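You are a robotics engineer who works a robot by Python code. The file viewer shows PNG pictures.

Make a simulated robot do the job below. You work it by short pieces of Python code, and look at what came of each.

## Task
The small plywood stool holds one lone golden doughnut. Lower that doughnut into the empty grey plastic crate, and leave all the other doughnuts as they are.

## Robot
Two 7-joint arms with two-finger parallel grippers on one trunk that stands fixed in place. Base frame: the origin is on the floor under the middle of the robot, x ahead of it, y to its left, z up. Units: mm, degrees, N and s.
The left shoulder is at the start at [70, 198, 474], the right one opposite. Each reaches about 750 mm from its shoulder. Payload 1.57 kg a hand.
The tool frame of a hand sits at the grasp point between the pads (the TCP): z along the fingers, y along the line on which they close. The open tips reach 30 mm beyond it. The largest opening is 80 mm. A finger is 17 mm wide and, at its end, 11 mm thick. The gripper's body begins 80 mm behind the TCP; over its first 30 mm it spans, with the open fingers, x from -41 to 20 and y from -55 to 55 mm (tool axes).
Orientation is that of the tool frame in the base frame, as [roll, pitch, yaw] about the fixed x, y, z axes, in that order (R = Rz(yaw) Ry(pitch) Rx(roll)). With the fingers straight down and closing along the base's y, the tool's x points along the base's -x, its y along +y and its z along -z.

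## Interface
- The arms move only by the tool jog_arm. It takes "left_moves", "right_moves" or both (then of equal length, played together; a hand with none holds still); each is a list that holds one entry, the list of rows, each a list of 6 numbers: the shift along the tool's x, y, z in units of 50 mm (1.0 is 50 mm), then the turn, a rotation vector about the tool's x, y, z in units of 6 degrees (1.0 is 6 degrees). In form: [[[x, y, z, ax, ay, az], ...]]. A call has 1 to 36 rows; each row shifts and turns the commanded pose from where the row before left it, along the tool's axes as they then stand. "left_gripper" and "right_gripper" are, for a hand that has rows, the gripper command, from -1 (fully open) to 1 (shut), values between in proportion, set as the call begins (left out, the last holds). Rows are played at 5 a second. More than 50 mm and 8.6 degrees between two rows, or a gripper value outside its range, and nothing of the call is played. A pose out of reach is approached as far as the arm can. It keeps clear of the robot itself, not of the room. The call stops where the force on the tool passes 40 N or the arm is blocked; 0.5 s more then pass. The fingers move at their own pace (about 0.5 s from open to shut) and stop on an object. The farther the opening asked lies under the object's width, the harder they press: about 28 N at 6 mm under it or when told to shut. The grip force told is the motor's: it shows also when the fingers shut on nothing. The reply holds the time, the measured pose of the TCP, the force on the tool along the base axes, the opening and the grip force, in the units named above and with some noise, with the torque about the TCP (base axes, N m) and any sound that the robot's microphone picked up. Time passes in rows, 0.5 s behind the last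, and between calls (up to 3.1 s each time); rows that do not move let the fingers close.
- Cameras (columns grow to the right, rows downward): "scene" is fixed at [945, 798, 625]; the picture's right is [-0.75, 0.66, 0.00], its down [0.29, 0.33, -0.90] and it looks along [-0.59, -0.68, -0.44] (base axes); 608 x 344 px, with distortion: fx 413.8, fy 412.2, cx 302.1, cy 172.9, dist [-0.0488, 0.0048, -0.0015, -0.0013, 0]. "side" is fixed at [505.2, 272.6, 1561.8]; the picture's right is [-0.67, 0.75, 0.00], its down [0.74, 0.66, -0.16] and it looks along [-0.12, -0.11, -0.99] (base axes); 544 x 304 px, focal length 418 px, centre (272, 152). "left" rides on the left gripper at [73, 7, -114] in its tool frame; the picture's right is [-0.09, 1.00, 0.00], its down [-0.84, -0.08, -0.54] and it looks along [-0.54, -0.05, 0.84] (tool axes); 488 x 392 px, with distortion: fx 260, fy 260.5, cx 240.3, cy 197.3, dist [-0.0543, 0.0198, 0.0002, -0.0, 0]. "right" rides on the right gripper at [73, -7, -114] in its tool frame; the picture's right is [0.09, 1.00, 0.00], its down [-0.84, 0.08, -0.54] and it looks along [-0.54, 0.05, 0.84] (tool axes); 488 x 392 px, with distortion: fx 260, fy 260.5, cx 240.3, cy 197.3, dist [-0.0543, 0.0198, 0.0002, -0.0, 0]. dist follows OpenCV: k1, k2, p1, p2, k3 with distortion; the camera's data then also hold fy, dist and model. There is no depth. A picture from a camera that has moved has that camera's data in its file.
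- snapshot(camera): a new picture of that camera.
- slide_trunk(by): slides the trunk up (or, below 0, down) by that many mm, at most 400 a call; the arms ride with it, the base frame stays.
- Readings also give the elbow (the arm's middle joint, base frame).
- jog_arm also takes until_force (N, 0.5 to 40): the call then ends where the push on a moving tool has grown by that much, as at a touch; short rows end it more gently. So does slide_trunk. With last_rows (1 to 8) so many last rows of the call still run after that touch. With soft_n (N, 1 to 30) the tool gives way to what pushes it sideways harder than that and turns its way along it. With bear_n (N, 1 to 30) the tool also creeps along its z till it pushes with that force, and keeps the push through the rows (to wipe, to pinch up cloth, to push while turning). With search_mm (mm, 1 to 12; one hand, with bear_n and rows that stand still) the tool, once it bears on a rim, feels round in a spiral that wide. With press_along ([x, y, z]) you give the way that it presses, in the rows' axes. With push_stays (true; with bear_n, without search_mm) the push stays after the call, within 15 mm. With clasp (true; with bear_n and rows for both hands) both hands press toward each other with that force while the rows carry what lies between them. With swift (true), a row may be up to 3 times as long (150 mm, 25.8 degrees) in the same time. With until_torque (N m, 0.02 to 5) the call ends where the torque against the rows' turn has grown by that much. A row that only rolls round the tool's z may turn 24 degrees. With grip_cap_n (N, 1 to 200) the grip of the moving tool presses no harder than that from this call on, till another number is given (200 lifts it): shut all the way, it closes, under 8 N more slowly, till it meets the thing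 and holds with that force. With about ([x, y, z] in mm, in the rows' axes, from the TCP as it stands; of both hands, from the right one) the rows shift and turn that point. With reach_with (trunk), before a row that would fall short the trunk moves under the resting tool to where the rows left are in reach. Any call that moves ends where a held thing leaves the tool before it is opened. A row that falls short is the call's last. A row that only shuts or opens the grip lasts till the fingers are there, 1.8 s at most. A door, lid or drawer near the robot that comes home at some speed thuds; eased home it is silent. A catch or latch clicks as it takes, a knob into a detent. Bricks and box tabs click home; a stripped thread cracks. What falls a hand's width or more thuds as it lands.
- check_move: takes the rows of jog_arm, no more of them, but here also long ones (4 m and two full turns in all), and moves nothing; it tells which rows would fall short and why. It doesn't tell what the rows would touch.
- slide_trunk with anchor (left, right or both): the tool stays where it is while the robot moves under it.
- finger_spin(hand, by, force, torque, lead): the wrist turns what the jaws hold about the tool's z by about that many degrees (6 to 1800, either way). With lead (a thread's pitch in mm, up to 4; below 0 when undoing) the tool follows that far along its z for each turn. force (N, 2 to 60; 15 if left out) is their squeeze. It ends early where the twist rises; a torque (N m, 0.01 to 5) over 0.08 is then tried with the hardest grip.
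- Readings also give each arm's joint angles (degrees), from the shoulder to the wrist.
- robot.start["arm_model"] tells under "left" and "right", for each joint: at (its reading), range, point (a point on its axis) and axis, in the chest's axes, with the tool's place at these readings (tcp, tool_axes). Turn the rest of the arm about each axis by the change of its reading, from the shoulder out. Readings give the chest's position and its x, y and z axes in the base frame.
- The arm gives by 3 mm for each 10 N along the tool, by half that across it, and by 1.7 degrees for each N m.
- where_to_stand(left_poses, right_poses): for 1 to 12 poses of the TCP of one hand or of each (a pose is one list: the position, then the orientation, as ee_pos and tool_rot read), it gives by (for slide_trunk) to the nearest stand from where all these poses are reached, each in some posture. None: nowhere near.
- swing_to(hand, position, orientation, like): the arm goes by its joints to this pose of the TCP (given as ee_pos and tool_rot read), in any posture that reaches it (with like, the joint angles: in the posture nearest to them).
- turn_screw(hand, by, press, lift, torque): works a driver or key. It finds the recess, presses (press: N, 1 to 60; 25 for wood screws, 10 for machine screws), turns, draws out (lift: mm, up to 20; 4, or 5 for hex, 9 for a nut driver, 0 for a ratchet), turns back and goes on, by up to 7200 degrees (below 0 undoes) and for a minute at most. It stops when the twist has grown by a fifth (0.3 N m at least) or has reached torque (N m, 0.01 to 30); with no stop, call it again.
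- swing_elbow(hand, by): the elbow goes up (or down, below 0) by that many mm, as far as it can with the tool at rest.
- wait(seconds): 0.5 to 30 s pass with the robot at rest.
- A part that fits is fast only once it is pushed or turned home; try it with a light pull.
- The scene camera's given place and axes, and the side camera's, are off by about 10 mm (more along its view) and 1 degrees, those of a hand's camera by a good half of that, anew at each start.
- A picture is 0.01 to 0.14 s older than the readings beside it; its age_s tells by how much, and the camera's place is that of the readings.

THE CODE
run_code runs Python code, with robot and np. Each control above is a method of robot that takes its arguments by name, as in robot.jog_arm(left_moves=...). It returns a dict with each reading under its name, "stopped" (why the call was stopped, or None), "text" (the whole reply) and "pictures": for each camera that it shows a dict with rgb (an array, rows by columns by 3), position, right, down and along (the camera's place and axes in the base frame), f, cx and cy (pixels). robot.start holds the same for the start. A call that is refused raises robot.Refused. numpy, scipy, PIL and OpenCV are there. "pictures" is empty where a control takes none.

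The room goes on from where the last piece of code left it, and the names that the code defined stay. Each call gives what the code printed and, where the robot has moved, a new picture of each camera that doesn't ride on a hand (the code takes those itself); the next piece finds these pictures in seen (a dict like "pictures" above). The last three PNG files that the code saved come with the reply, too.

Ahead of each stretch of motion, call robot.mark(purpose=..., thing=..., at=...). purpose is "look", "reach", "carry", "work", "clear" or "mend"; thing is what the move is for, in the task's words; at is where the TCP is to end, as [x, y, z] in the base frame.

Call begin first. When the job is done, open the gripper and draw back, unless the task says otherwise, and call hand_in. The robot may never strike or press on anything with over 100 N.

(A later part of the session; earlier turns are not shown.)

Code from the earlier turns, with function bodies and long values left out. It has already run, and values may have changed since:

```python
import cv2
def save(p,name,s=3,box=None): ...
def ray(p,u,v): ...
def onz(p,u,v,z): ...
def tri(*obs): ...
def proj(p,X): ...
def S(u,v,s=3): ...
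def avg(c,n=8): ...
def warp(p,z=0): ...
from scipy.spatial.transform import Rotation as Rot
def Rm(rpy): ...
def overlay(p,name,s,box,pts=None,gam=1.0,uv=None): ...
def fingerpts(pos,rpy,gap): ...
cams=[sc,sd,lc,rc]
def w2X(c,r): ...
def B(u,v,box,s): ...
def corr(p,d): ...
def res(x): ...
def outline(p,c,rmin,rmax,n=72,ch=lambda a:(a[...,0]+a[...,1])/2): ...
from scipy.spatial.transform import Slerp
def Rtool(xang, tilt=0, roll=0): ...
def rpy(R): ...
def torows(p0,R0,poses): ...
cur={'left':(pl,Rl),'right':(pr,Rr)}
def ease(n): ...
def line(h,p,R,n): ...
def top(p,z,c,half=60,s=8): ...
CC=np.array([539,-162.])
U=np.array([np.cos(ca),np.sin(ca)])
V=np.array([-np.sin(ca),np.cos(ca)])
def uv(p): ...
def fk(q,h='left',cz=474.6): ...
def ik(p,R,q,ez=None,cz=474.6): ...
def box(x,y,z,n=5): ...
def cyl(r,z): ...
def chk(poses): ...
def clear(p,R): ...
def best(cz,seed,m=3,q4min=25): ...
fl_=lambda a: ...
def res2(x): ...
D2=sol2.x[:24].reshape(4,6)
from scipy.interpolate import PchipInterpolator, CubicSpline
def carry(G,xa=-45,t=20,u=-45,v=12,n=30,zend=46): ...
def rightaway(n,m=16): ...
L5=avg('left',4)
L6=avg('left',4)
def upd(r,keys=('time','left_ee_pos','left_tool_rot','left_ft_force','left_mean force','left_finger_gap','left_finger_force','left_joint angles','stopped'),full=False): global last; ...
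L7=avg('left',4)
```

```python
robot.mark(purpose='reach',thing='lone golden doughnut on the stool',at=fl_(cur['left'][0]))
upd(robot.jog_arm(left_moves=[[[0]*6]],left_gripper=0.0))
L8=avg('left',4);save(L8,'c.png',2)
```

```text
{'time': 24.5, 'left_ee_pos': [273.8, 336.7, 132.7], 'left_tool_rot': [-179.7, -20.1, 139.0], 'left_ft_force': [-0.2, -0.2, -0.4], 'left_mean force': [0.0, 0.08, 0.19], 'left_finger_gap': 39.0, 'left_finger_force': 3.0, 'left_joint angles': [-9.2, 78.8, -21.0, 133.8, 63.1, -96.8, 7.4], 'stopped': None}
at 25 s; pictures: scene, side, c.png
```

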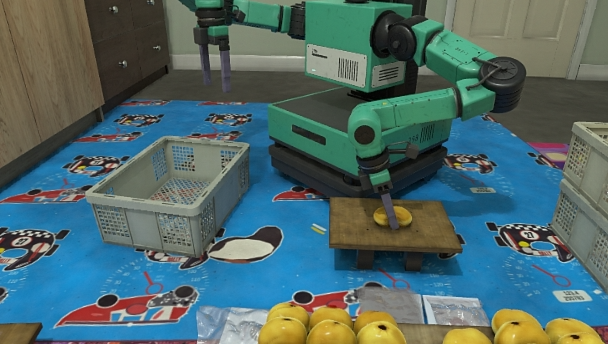

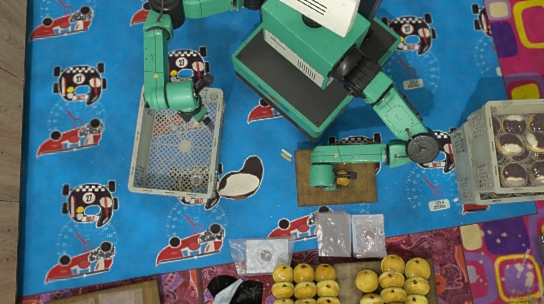

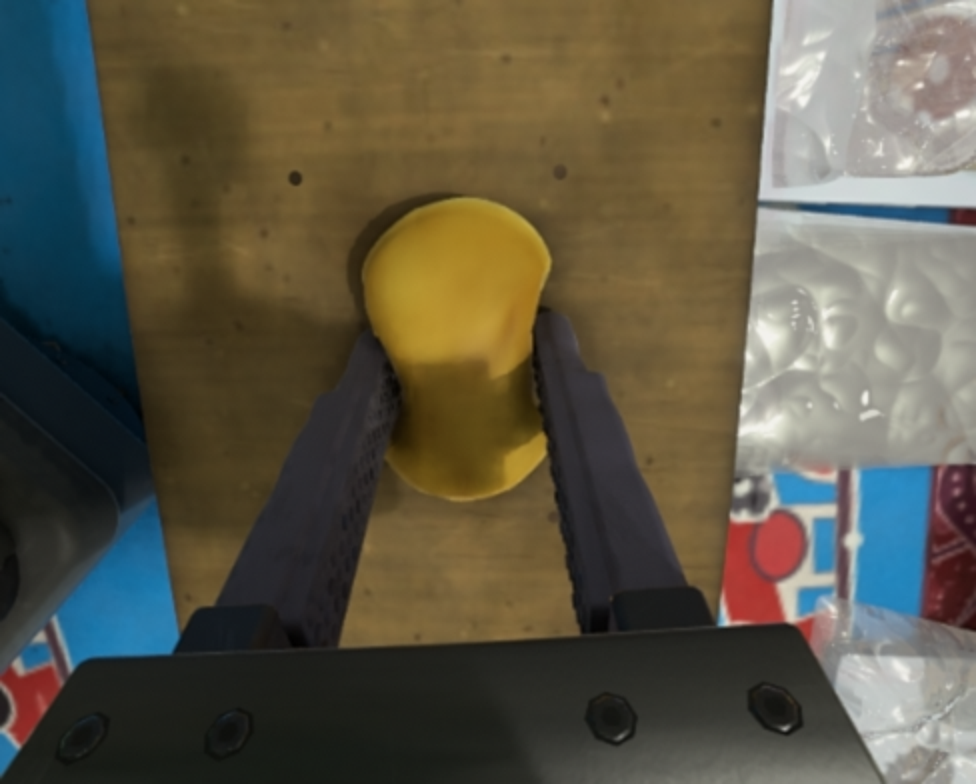

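```python
def ymask(p):
    a=np.asarray(p['rgb'],float)[80:270,160:300];h=cv2.cvtColor(a.astype(np.uint8),cv2.COLOR_RGB2HSV)
    return (h[...,0]>16)&(h[...,0]<30)&(h[...,1]>165)&(h[...,2]>120)
G=cur['left'][0].copy();xa,t,u,v=-42,22,-26,11
Rp=Rtool(xa,t);pp=np.r_[CC+u*U+v*V,50]-Rp[:,2]*18
robot.mark(purpose='carry',thing='lone golden doughnut into the empty grey crate',at=fl_(pp-[0,0,27]))
upd(robot.jog_arm(left_moves=[line('left',G+[8,-3,42],Rtool(136,20),4)]))
L9=avg('left',2);m0,m1=ymask(L8),ymask(L9);t0,t1=[np.where(m.sum(1)>15)[0].min() for m in(m0,m1)];print(t0,t1,m0.sum(),m1.sum())
save(L9,'b.png',2)
G1=cur['left'][0]
Wp=np.array([[*G1,136,20],[340,310,220,112,20],[410,245,234,77,20],[485,80,238,16,20],[*(pp[:2]+V*62+U*25),215,xa+10,t],[*(pp[:2]+V*14+U*4),135,xa,t],[*pp,xa,t]])
k=np.array([0,4.6,9.3,17.3,24.3,28,32.]);f=CubicSpline(k,Wp,bc_type='clamped')
ps=[(w[:3],Rtool(w[3],w[4])) for w in f(np.arange(1,33))]
rows=torows(*cur['left'],ps);rrows=torows(*cur['right'],rightaway(32,14))
a=np.array(rows);mr=np.linalg.norm(a[:,3:],axis=1).max()*6
c=robot.check_move(left_moves=[torows(*cur['left'],ps+[(pp-[0,0,30],Rp)])],right_moves=[rrows+[[0]*6]])['text'];print(mr,c)
if abs(t0-t1)<8 and last['left_finger_force']>1.2 and mr<8.6 and c.startswith('every') and not last['stopped']:
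    upd(robot.jog_arm(left_moves=[rows],right_moves=[rrows]),full=True)
    L10=avg('left',4);T10=cur['left'];save(L10,'c.png',3)
    save(avg('scene',4),'a.png',5,(60,40,340,280))
```

```text
{'time': 25.7, 'left_ee_pos': [282.0, 334.4, 176.3], 'left_tool_rot': [179.9, -20.0, 136.1], 'left_ft_force': [-0.5, -0.2, -0.2], 'left_mean force': None, 'left_finger_gap': 38.7, 'left_finger_force': 1.5, 'left_joint angles': [-7.9, 84.8, -15.4, 138.7, 71.2, -98.8, 7.2], 'stopped': None}
21 22 6441 6617
7.893915311206347 left hand would fall short: row 33 (row 33: the arm would meet the robot's body; short by 10.0 mm and 0.0 degrees; no clear posture reaches the last pose from here; it does with the tool turned by [-20.0, -22.0, 0.0] degrees about the base axes; with reach_with the robot looks for a place from which the rows are in reach)
at 26 s; pictures: scene, side, b.png
```

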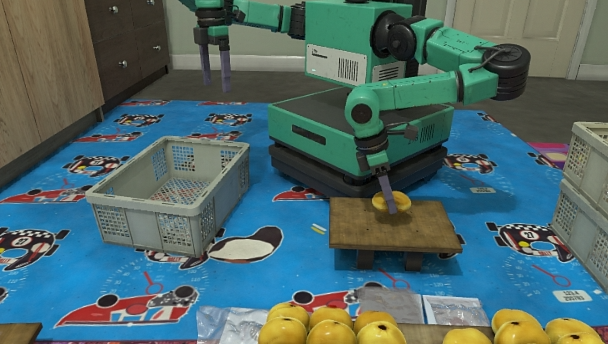

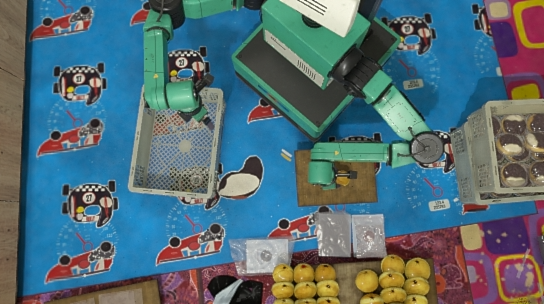

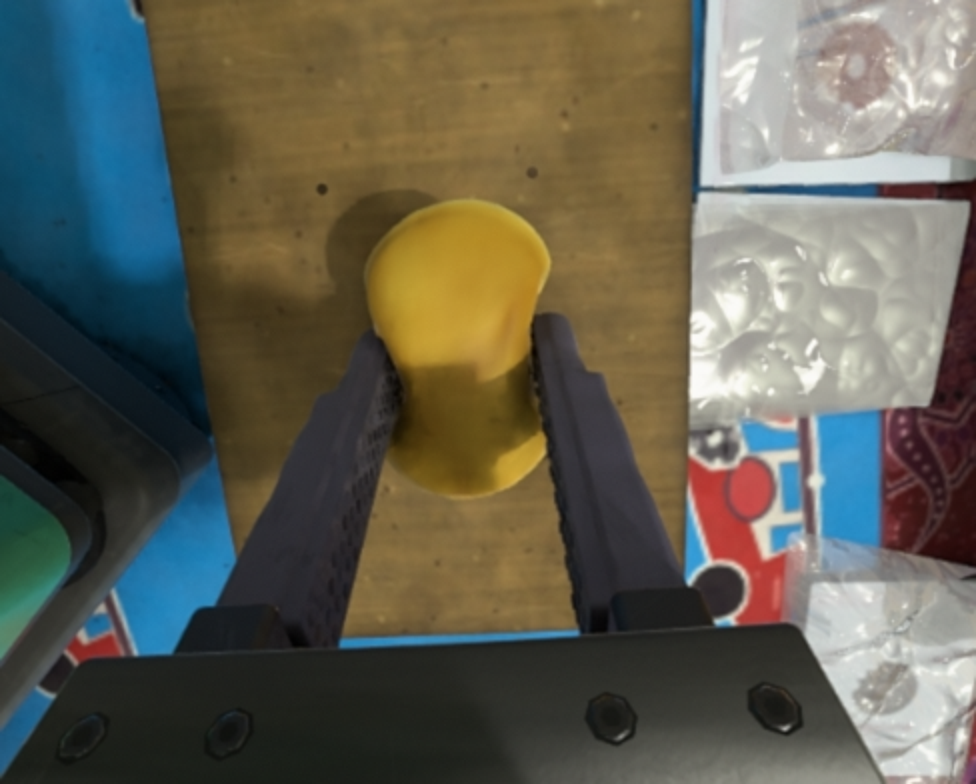

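```python
def plan(xa,t,u,v):
    Rp=Rtool(xa,t);pp=np.r_[CC+u*U+v*V,50]-Rp[:,2]*18
    Wp=np.array([[*G1,136,20],[340,310,220,112,20],[410,245,234,77,20],[485,80,238,16,20],[*(pp[:2]+V*62+U*25),215,xa+10,t],[*(pp[:2]+V*14+U*4),135,xa,t],[*pp,xa,t]])
    k=np.array([0,4.6,9.3,17.3,24.3,28,32.]);f=CubicSpline(k,Wp,bc_type='clamped')
    return [(w[:3],Rtool(w[3],w[4])) for w in f(np.arange(1,33))],pp,Rp
for cand in[(-42,23,-30,10),(-42,23,-10,12),(-42,23,10,12),(-45,25,-10,8),(-45,25,10,8),(-48,28,0,2),(-48,28,20,2),(-48,32,10,-8),(-42,21,0,18)]:
    ps,pp,Rp=plan(*cand);ex=[(pp-[0,0,d],Rp) for d in(15,27,33,42)]
    c=robot.check_move(left_moves=[torows(*cur['left'],ps+ex)],right_moves=[rrows+[[0]*6]*4])['text']
    print(cand,round(clear(*ex[1])),c[:150])
r=robot.snapshot(camera='left');print(r['text']);m=ymask(r['pictures']['left']);print(np.where(m.sum(1)>15)[0].min(),m.sum())
```

```text
(-42, 23, -30, 10) 21 left hand would fall short: row 34, 35, 36 (row 34: the arm would meet the robot's body; short by 3.0 mm and 0.0 degrees; no clear posture reaches the
(-42, 23, -10, 12) 19 left hand would fall short: row 35, 36 (row 35: the arm would meet the robot's body; short by 6.0 mm and 0.0 degrees; no clear posture reaches the las
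(-42, 23, 10, 12) 19 left hand would fall short: row 34, 35, 36 (row 34: the arm would meet the robot's body; short by 7.0 mm and 0.0 degrees; no clear posture reaches the
(-45, 25, -10, 8) 18 left hand would fall short: row 35, 36 (row 35: the arm would meet the robot's body; short by 4.0 mm and 0.0 degrees; no clear posture reaches the las
(-45, 25, 10, 8) 18 left hand would fall short: row 34, 35, 36 (row 34: the arm would meet the robot's body; short by 4.0 mm and 0.0 degrees; no clear posture reaches the
(-48, 28, 0, 2) 15 left hand would fall short: row 36 (row 36: the arm is stretched; short by 12.0 mm and 0.0 degrees; no clear posture reaches the last pose from here; 
(-48, 28, 20, 2) 15 left hand would fall short: row 34, 35, 36 (row 34: the arm would meet the robot's body; short by 6.0 mm and 0.0 degrees; no clear posture reaches the
(-48, 32, 10, -8) 12 left hand would fall short: row 35, 36 (row 35: the arm would meet the robot's body; short by 6.0 mm and 0.0 degrees; no clear posture reaches the las
(-42, 21, 0, 18) 17 left hand would fall short: row 34, 35, 36 (row 34: the arm would meet the robot's body; short by 6.0 mm and 0.0 degrees; no clear posture reaches the
taken
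22 6546
at 26 s; pictures: scene, side
```

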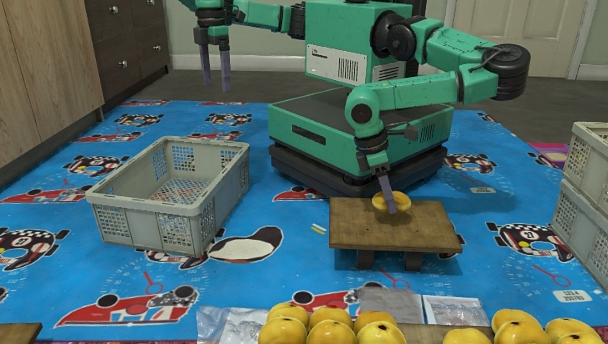

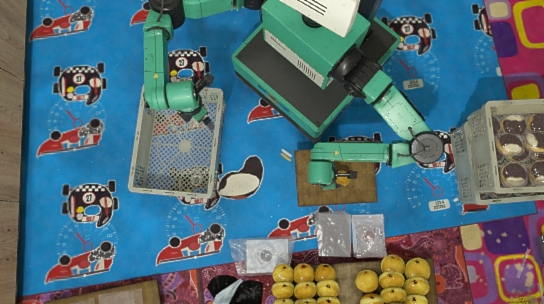

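```python
ps,pp,Rp=plan(-44,24,-12,9)
rows=torows(*cur['left'],ps);rrows=torows(*cur['right'],rightaway(32,14))
mr=np.linalg.norm(np.array(rows)[:,3:],axis=1).max()*6
c=robot.check_move(left_moves=[rows],right_moves=[rrows])['text'];print(mr,c,pp,[round(clear(*x)) for x in ps[12:]])
if mr<8.6 and c.startswith('every'):
    robot.mark(purpose='carry',thing='lone golden doughnut into the empty grey crate',at=fl_(pp-[0,0,26]))
    upd(robot.jog_arm(left_moves=[rows],right_moves=[rrows]),full=True)
    L10=avg('left',4);T10=cur['left'];save(L10,'c.png',3)
    save(avg('scene',4),'a.png',5,(60,40,340,280));save(avg('side',4),'b.png',7,(110,60,280,215))
```

```text
8.168330611767665 every row is in reach [ 518.73 -157.08   66.44] [56, 56, 57, 58, 59, 61, 63, 64, 63, 59, 52, 50, 55, 62, 65, 50, 36, 30, 26, 24]
time: 33.0
left_ee_pos: [515.3, -159.1, 64.8]
left_tool_rot: [-179.9, -23.6, -44.4]
left_ft_force: [0.1, 0.3, -0.2]
left_moment: [-0.01, 0.03, 0.02]
left_finger_gap: 38.6
left_finger_force: 2.1
left_joint angles: [60.2, -12.9, -98.1, 48.0, 56.1, -49.0, -151.4]
left_elbow: [273.1, 115.5, 355.1]
right_ee_pos: [444.9, -320.1, 394.9]
right_tool_rot: [179.7, 0.3, 165.1]
right_ft_force: [0.0, -0.3, 0.2]
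right_moment: [-0.01, 0.02, -0.01]
right_finger_gap: 79.8
right_finger_force: 0.0
right_joint angles: [101.3, 66.3, -79.6, 80.3, -88.9, 110.8, -150.5]
right_elbow: [191.4, -418.7, 504.7]
left joints allow a turn about the tool's z of: [30.0, -120.0]
right joints allow a turn about the tool's z of: [320.0, -20.0]
trunk travel left (down, up): [-48.0, 892.0]
chest position: [0.8, -0.5, 473.9]
chest axes: [[1.0, 0.0, -0.0028], [0.0, 1.0, 0.0016], [0.0028, -0.0016, 1.0]]
at 33 s; pictures: scene, side, c.png, a.png, b.png
```

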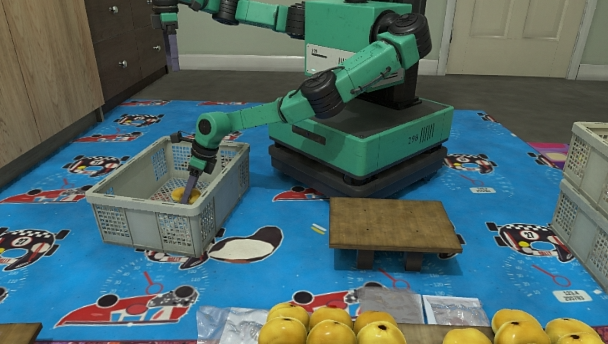

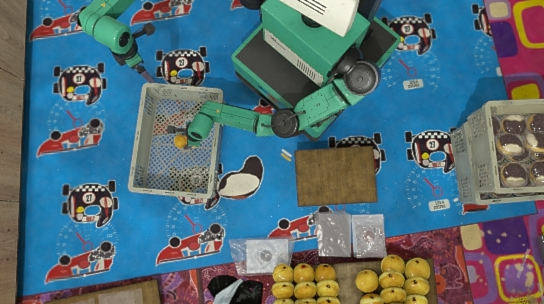

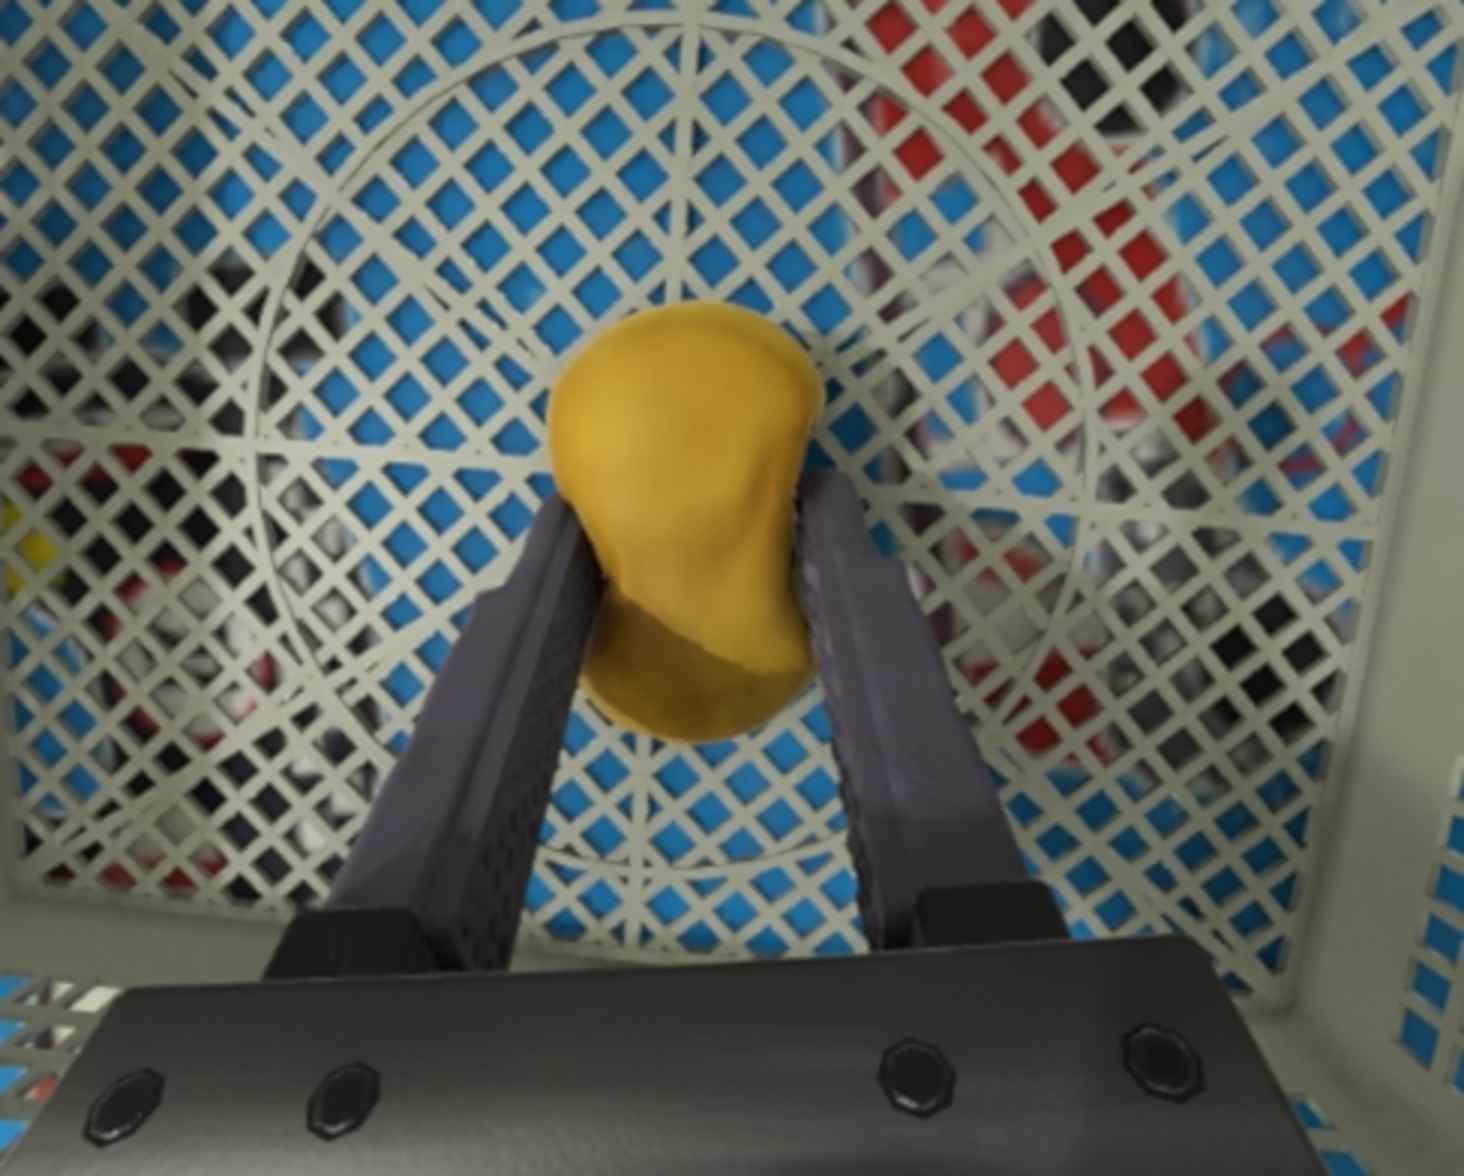

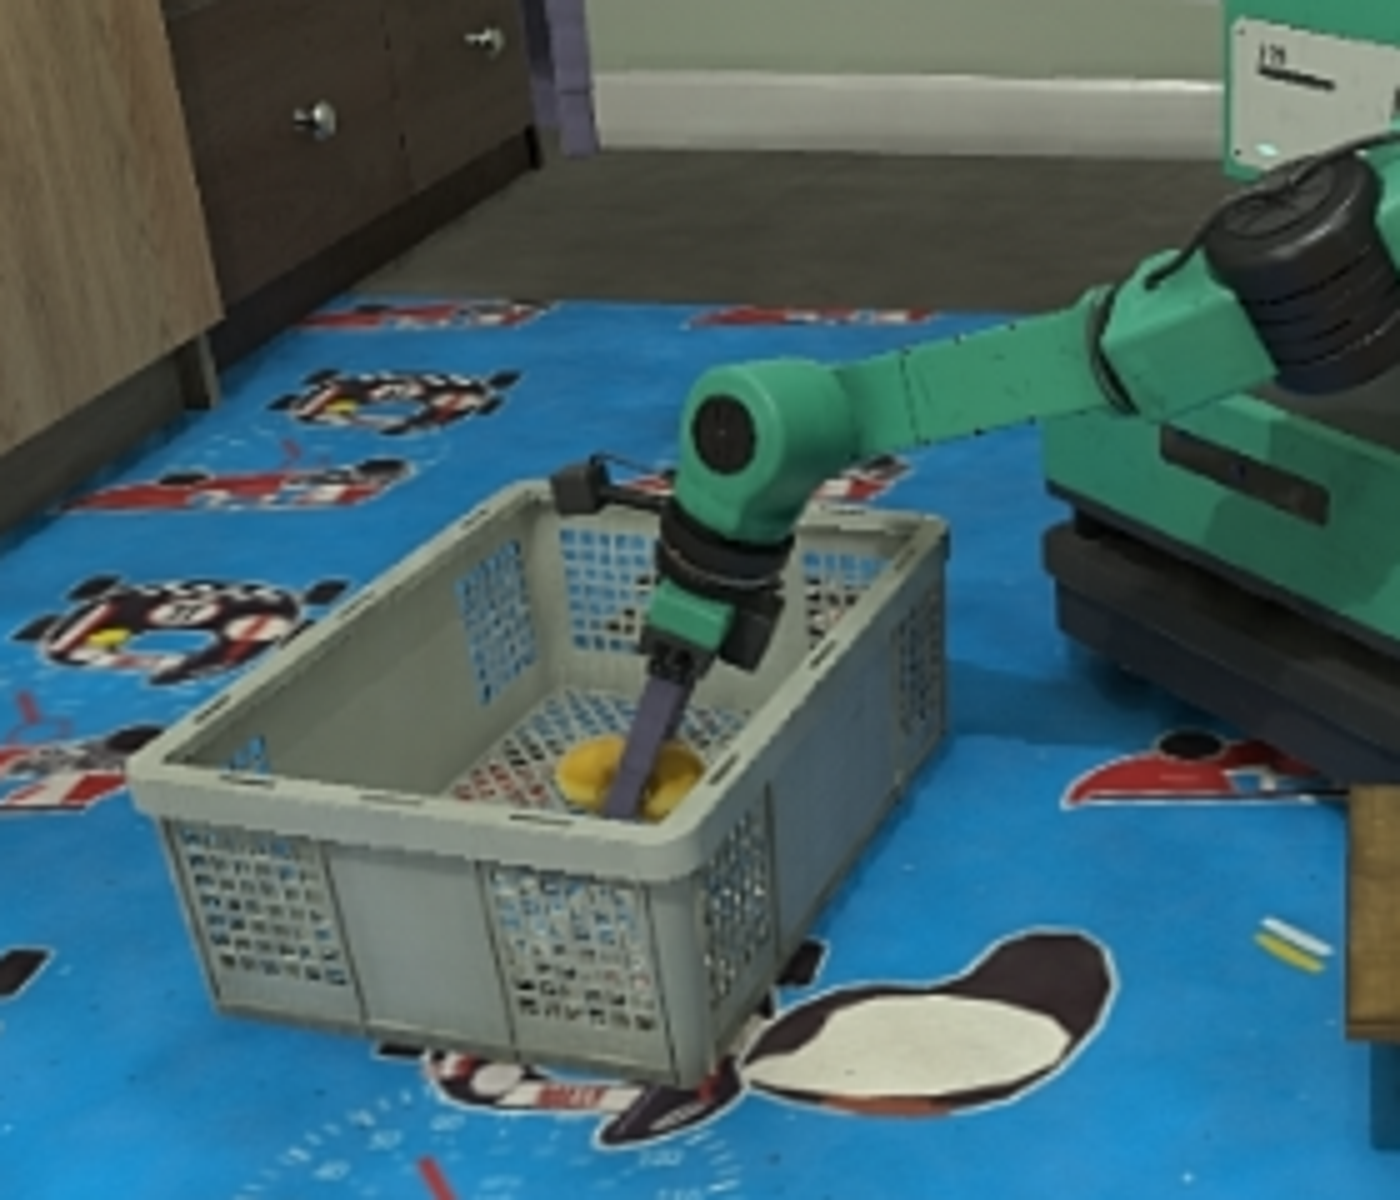

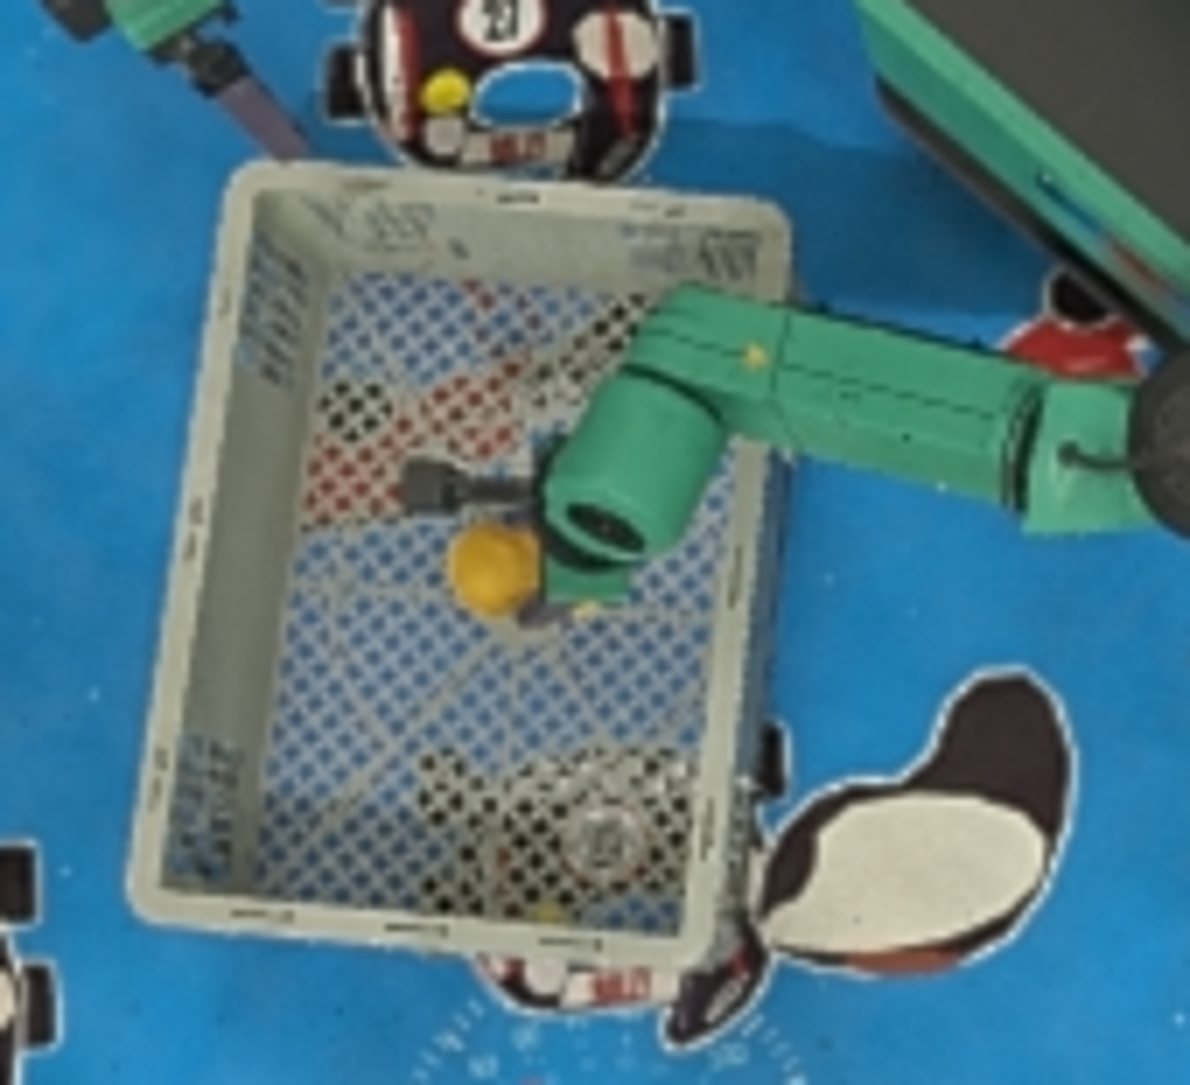

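```python
cL10=corr(L10,D2[2]);crc=corr(cams[3],D2[3])
print('wheel on mat',tri((cL10,*S(1118,45)),(crc,*S(226,233,2))),'floor corner',[uv(onz(cL10,*S(1290,1008),z)).round() for z in(0,6,12)])
p0,R0=cur['left']
ps=[(p0+np.r_[V*3*d/27,-d],R0) for d in(8,15,20,23,25,27)]
rows=torows(p0,R0,ps);c=robot.check_move(left_moves=[rows])['text'];print(c,clear(*ps[-1]))
if c.startswith('every'):
    upd(robot.jog_arm(left_moves=[rows],until_force=1.5),full=True)
    L11=avg('left',4);T11=cur['left'];save(L11,'c.png',3)
```

```text
wheel on mat (array([ 524.5, -308.3,    3.3]), [np.float64(1.7), np.float64(1.7)]) floor corner [array([-181.,  131.]), array([-176.,  126.]), array([-171.,  122.])]
every row is in reach 17.321379083733277
time: 34.7
left_ee_pos: [514.8, -156.1, 37.8]
left_tool_rot: [-179.9, -23.6, -44.4]
left_ft_force: [1.2, -0.3, 0.1]
left_moment: [-0.03, -0.03, -0.01]
left_finger_gap: 38.7
left_finger_force: 1.6
left_joint angles: [56.9, -17.6, -99.7, 37.8, 57.9, -44.3, -155.6]
left_elbow: [260.9, 97.7, 345.4]
right_ee_pos: [444.9, -320.0, 395.0]
right_tool_rot: [179.7, 0.3, 165.1]
right_ft_force: [0.5, -0.6, -0.7]
right_moment: [0.02, 0.01, 0.03]
right_finger_gap: 79.8
right_finger_force: 0.0
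right_joint angles: [101.3, 66.3, -79.6, 80.3, -88.9, 110.8, -150.5]
right_elbow: [191.4, -418.7, 504.7]
left joints allow a turn about the tool's z of: [20.0, -30.0]
trunk travel left (down, up): [-48.0, 892.0]
chest position: [0.7, -0.5, 474.0]
chest axes: [[1.0, 0.0, -0.0026], [0.0, 1.0, 0.0017], [0.0026, -0.0017, 1.0]]
at 35 s; pictures: scene, side, c.png
```

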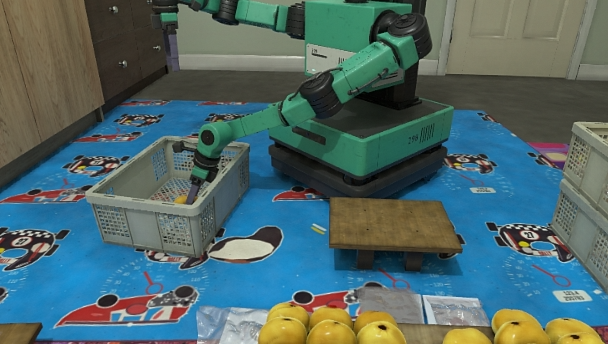

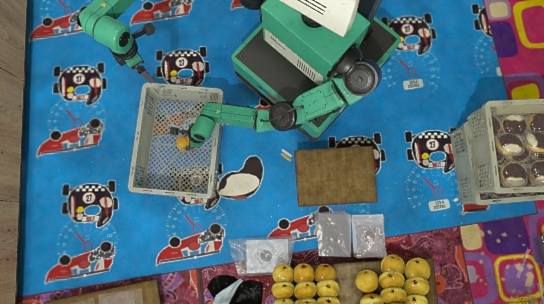

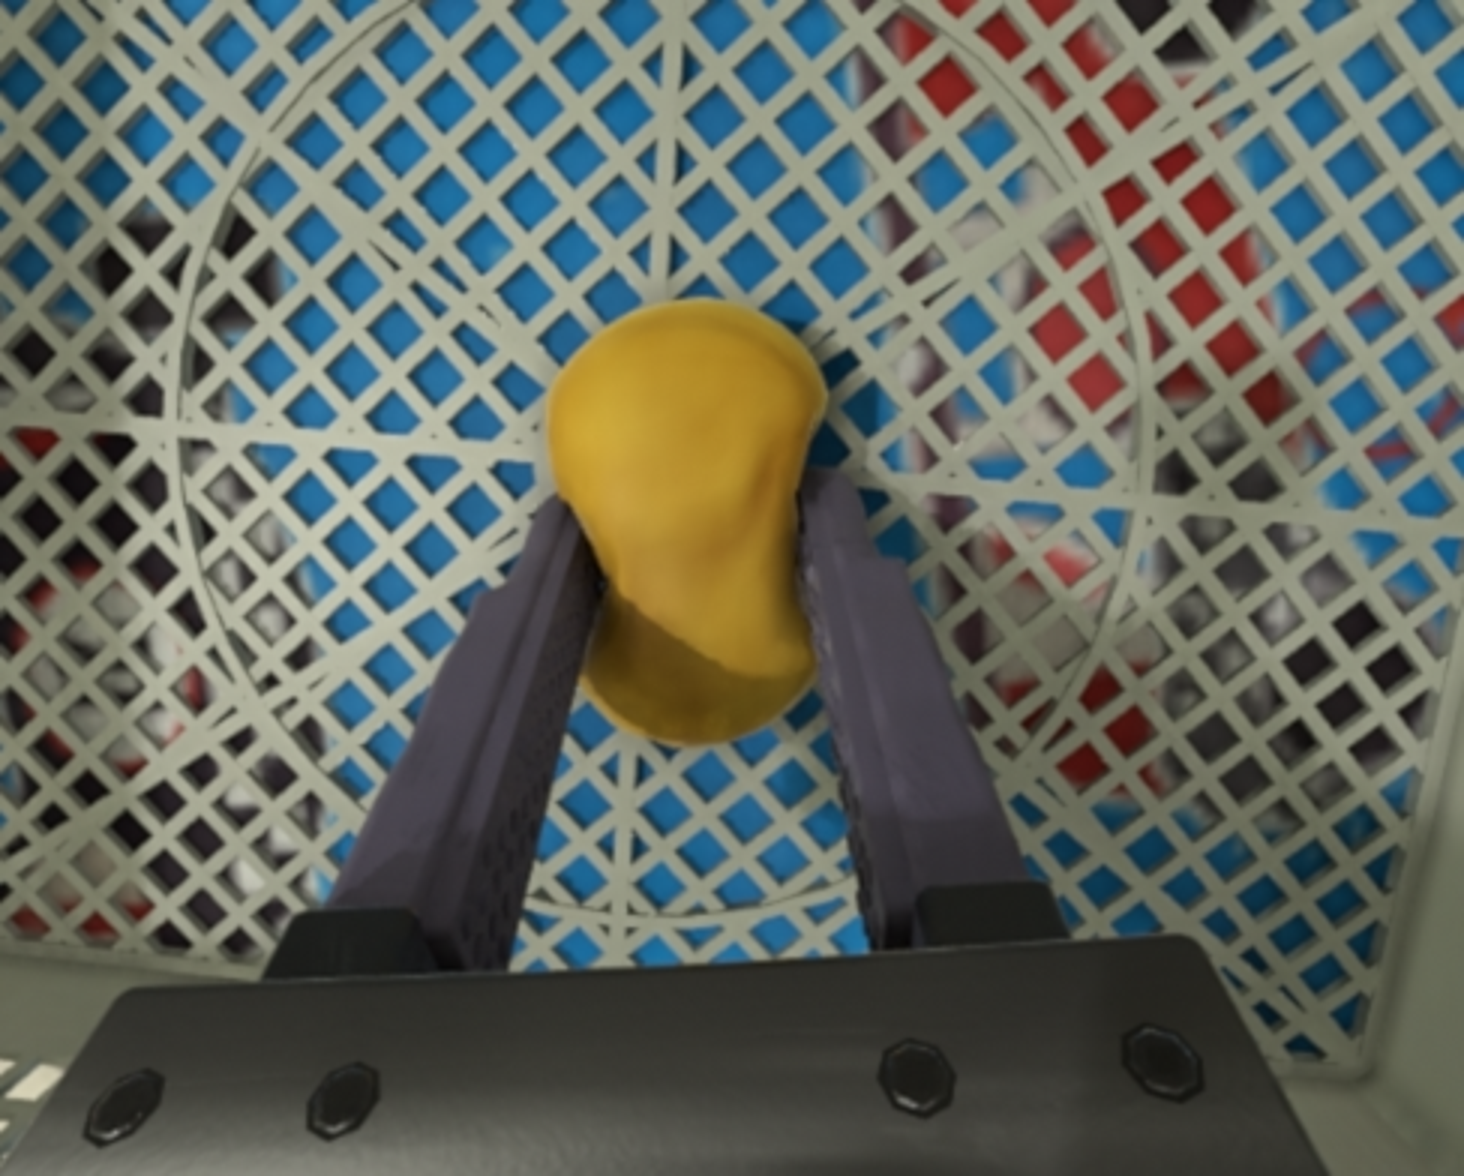

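```python
cL11=corr(L11,D2[2])
for z in range(-6,13,2):
    A=top(cL10,z,(525,-165),120,2)[...,1].astype(float);B_=top(cL11,z,(525,-165),120,2)[...,1].astype(float)
    t=np.arange(-120,120,.5);X,Y=np.meshgrid(t,-t);m=(np.hypot(X,Y)>70)&(np.hypot(X,Y)<115)&(X*V[0]+Y*V[1]<0)&(B_>0)
    print(z,round(np.corrcoef(A[m],B_[m])[0,1],3),end=' | ')
print();print([int(ymask(p).sum()) for p in(L10,L11)])
p0,R0=cur['left'];print('lowest tip',(p0+R0@[-8,0,30])[2])
def retreat():
    e=np.r_[p0[:2]+V*52,250.]
    return line('left',e,Rtool(-40,18),10),e
rows,e=retreat();print(robot.check_move(left_moves=[rows])['text'],[round(clear(p0+(e-p0)*s,Rtool(-44+4*s,23.6-5.6*s))) for s in np.linspace(0,1,15)])
```

```text
-6 0.582 | -4 0.604 | -2 0.627 | 0 0.645 | 2 0.657 | 4 0.67 | 6 0.677 | 8 0.685 | 10 0.69 | 12 0.692 | 
[7424, 7640]
lowest tip 7.106367723674566
every row is in reach [18, 15, 18, 21, 23, 31, 44, 55, 57, 58, 60, 62, 66, 74, 84]
at 35 s; pictures: scene, side
```

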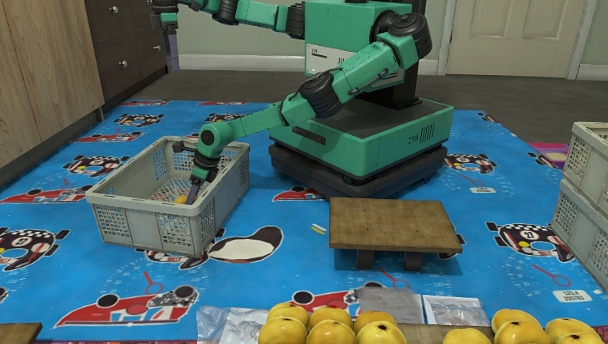

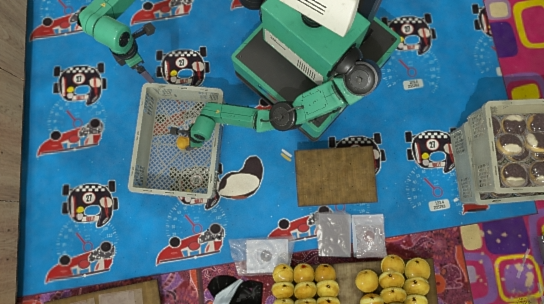

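```python
p0,R0=cur['left'];e=np.r_[p0[:2]+V*45,265.];sl=Slerp([0,1],Rot.from_matrix([R0,Rtool(-40,18)]))
p1=p0+[0,0,4]
ps=[(p0+[0,0,d],R0) for d in(0.5,1,2,4)]+[(p1+(e-p1)*s,sl(min(s,1)).as_matrix()) for s in ease(10)]
rows=torows(p0,R0,ps);c=robot.check_move(left_moves=[rows])['text'];print(c,[round(clear(*x)) for x in ps])
if c.startswith('every'):
    robot.mark(purpose='clear',thing='doughnut in the grey crate',at=fl_(e))
    upd(robot.jog_arm(left_moves=[rows],left_gripper=-1),full=True)
    L12=avg('left',4);save(L12,'c.png',2)
    scE=avg('scene',4);sdE=avg('side',4);save(scE,'a.png',3);save(sdE,'b.png',3)
```

```text
every row is in reach [18, 18, 18, 18, 16, 19, 25, 39, 62, 67, 72, 82, 93, 100]
time: 38.1
left_ee_pos: [486.0, -121.1, 261.9]
left_tool_rot: [-179.8, -18.4, -39.7]
left_ft_force: [-0.4, 0.2, -0.4]
left_moment: [0.02, 0.06, 0.01]
left_finger_gap: 79.9
left_finger_force: 0.2
left_joint angles: [78.6, 5.1, -83.0, 89.6, 65.5, -82.4, -136.2]
left_elbow: [317.5, 193.0, 430.1]
right_ee_pos: [445.0, -320.0, 394.9]
right_tool_rot: [179.7, 0.3, 165.1]
right_ft_force: [0.4, 0.2, 0.2]
right_moment: [-0.03, 0.02, 0.01]
right_finger_gap: 79.8
right_finger_force: 0.1
right_joint angles: [101.2, 66.4, -79.6, 80.3, -88.9, 110.7, -150.5]
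right_elbow: [191.4, -418.7, 504.7]
left joints allow a turn about the tool's z of: [40.0, -260.0]
trunk travel left (down, up): [-48.0, 892.0]
chest position: [0.8, -0.4, 474.2]
chest axes: [[1.0, 0.0, -0.0028], [0.0, 1.0, 0.0014], [0.0028, -0.0014, 1.0]]
at 38 s; pictures: scene, side, c.png, a.png, b.png
```

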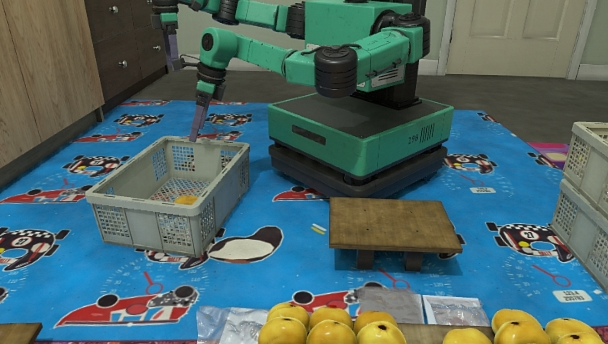

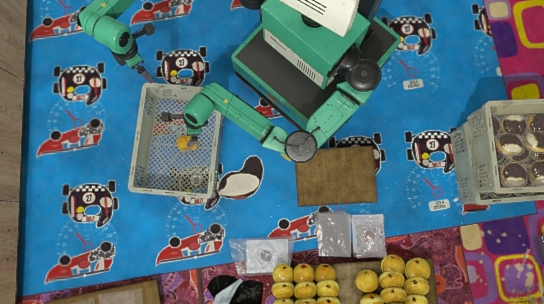

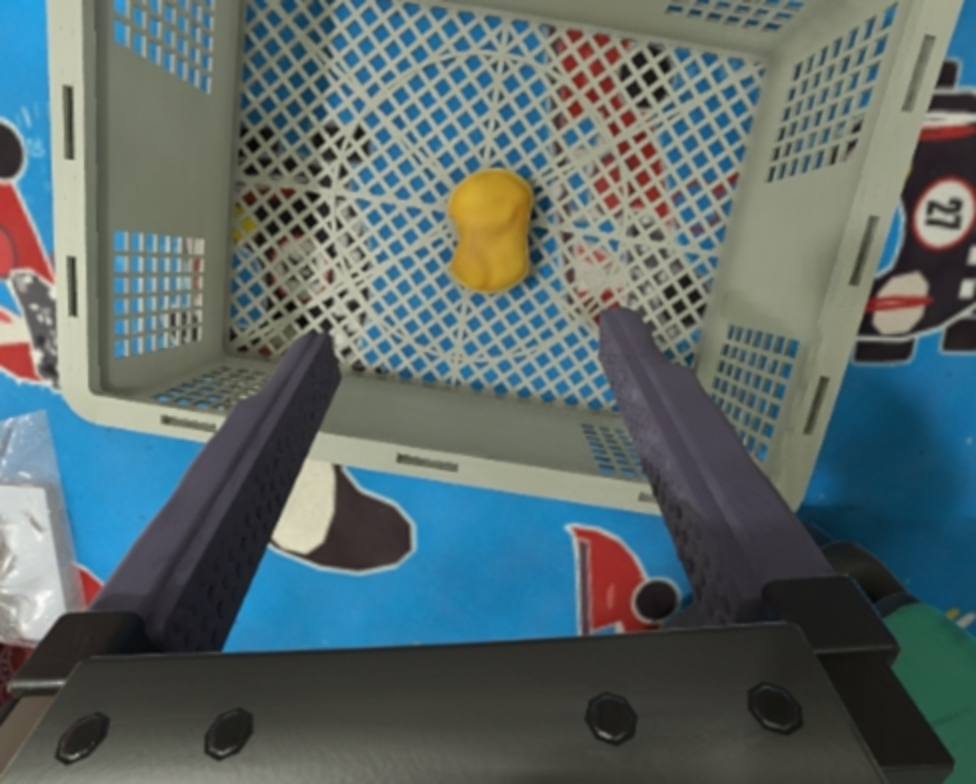

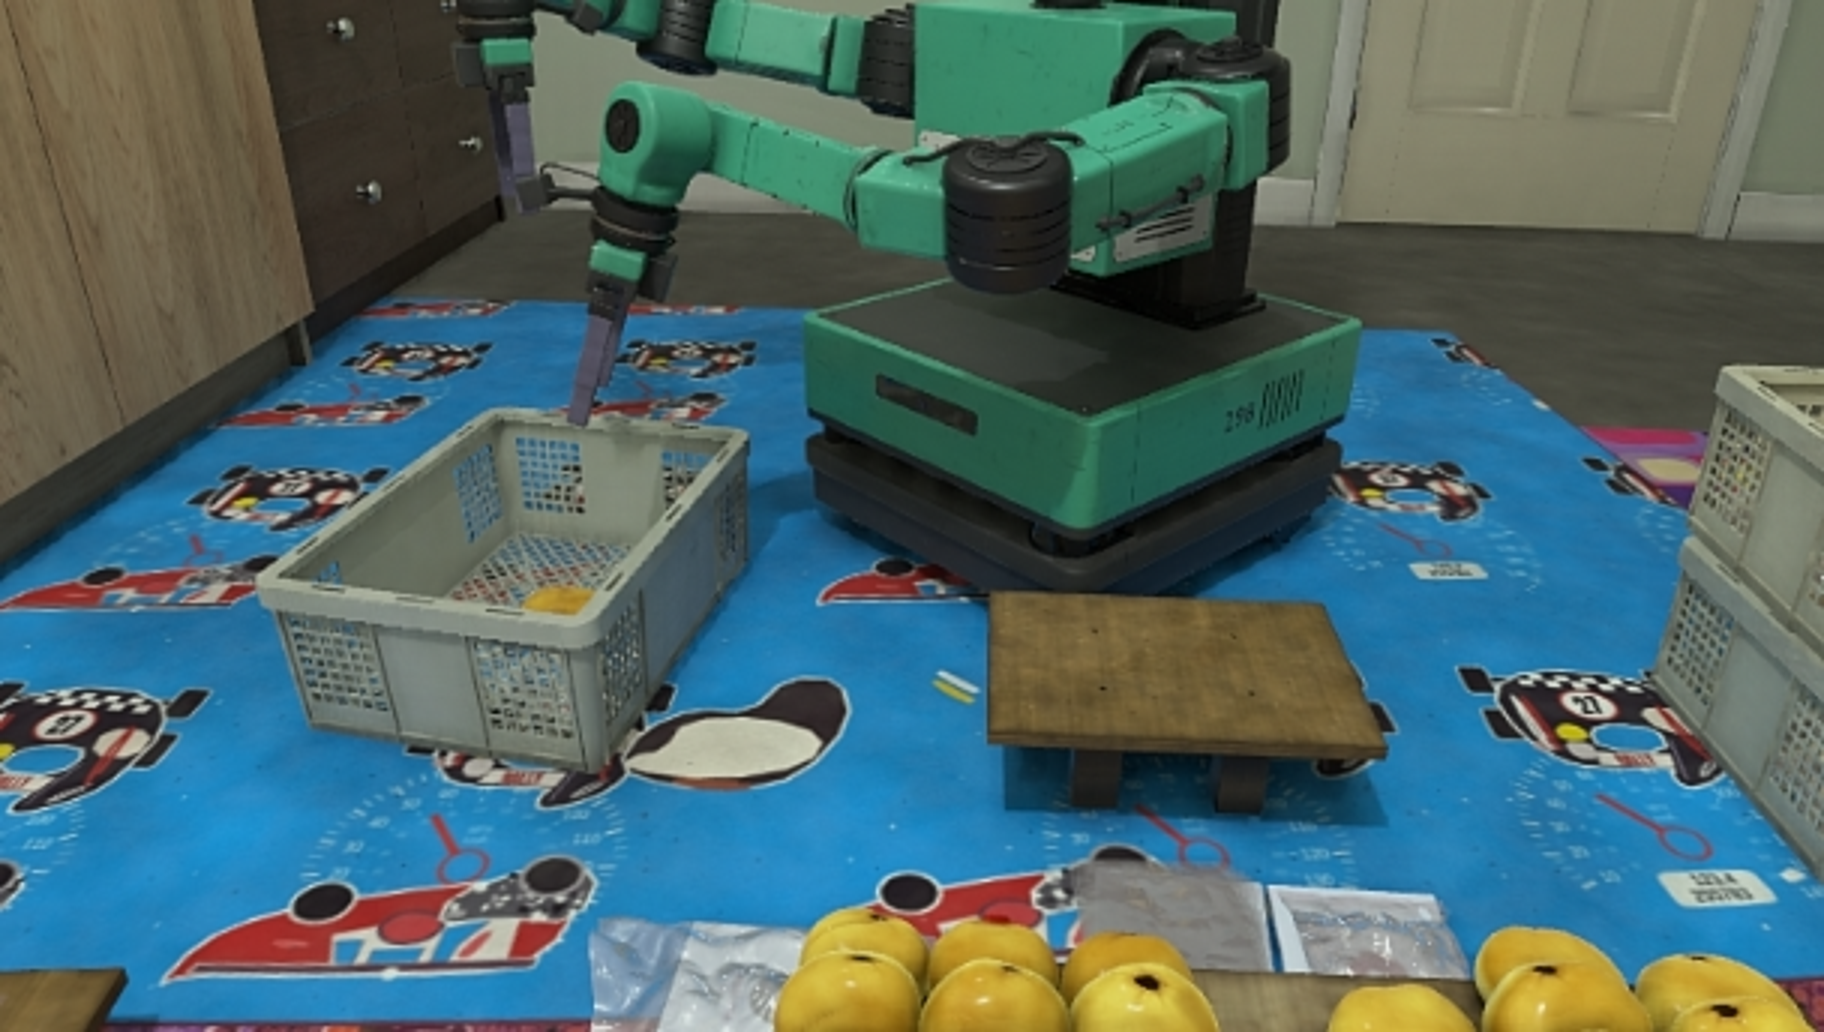

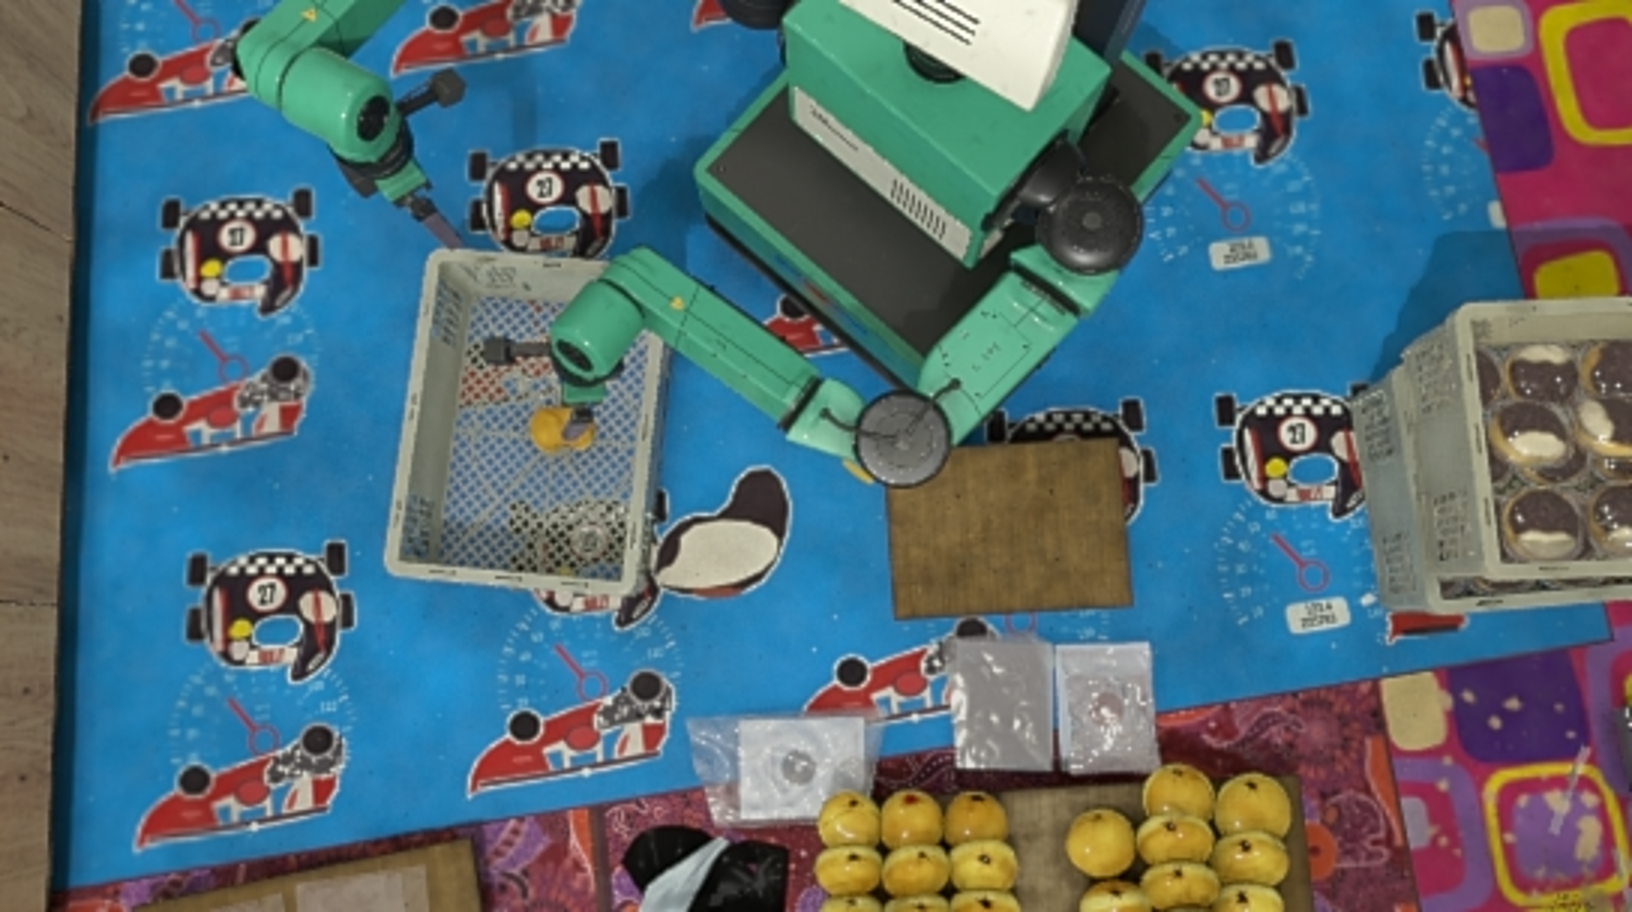

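Request:
hand_in()

```text
Handed in.
```

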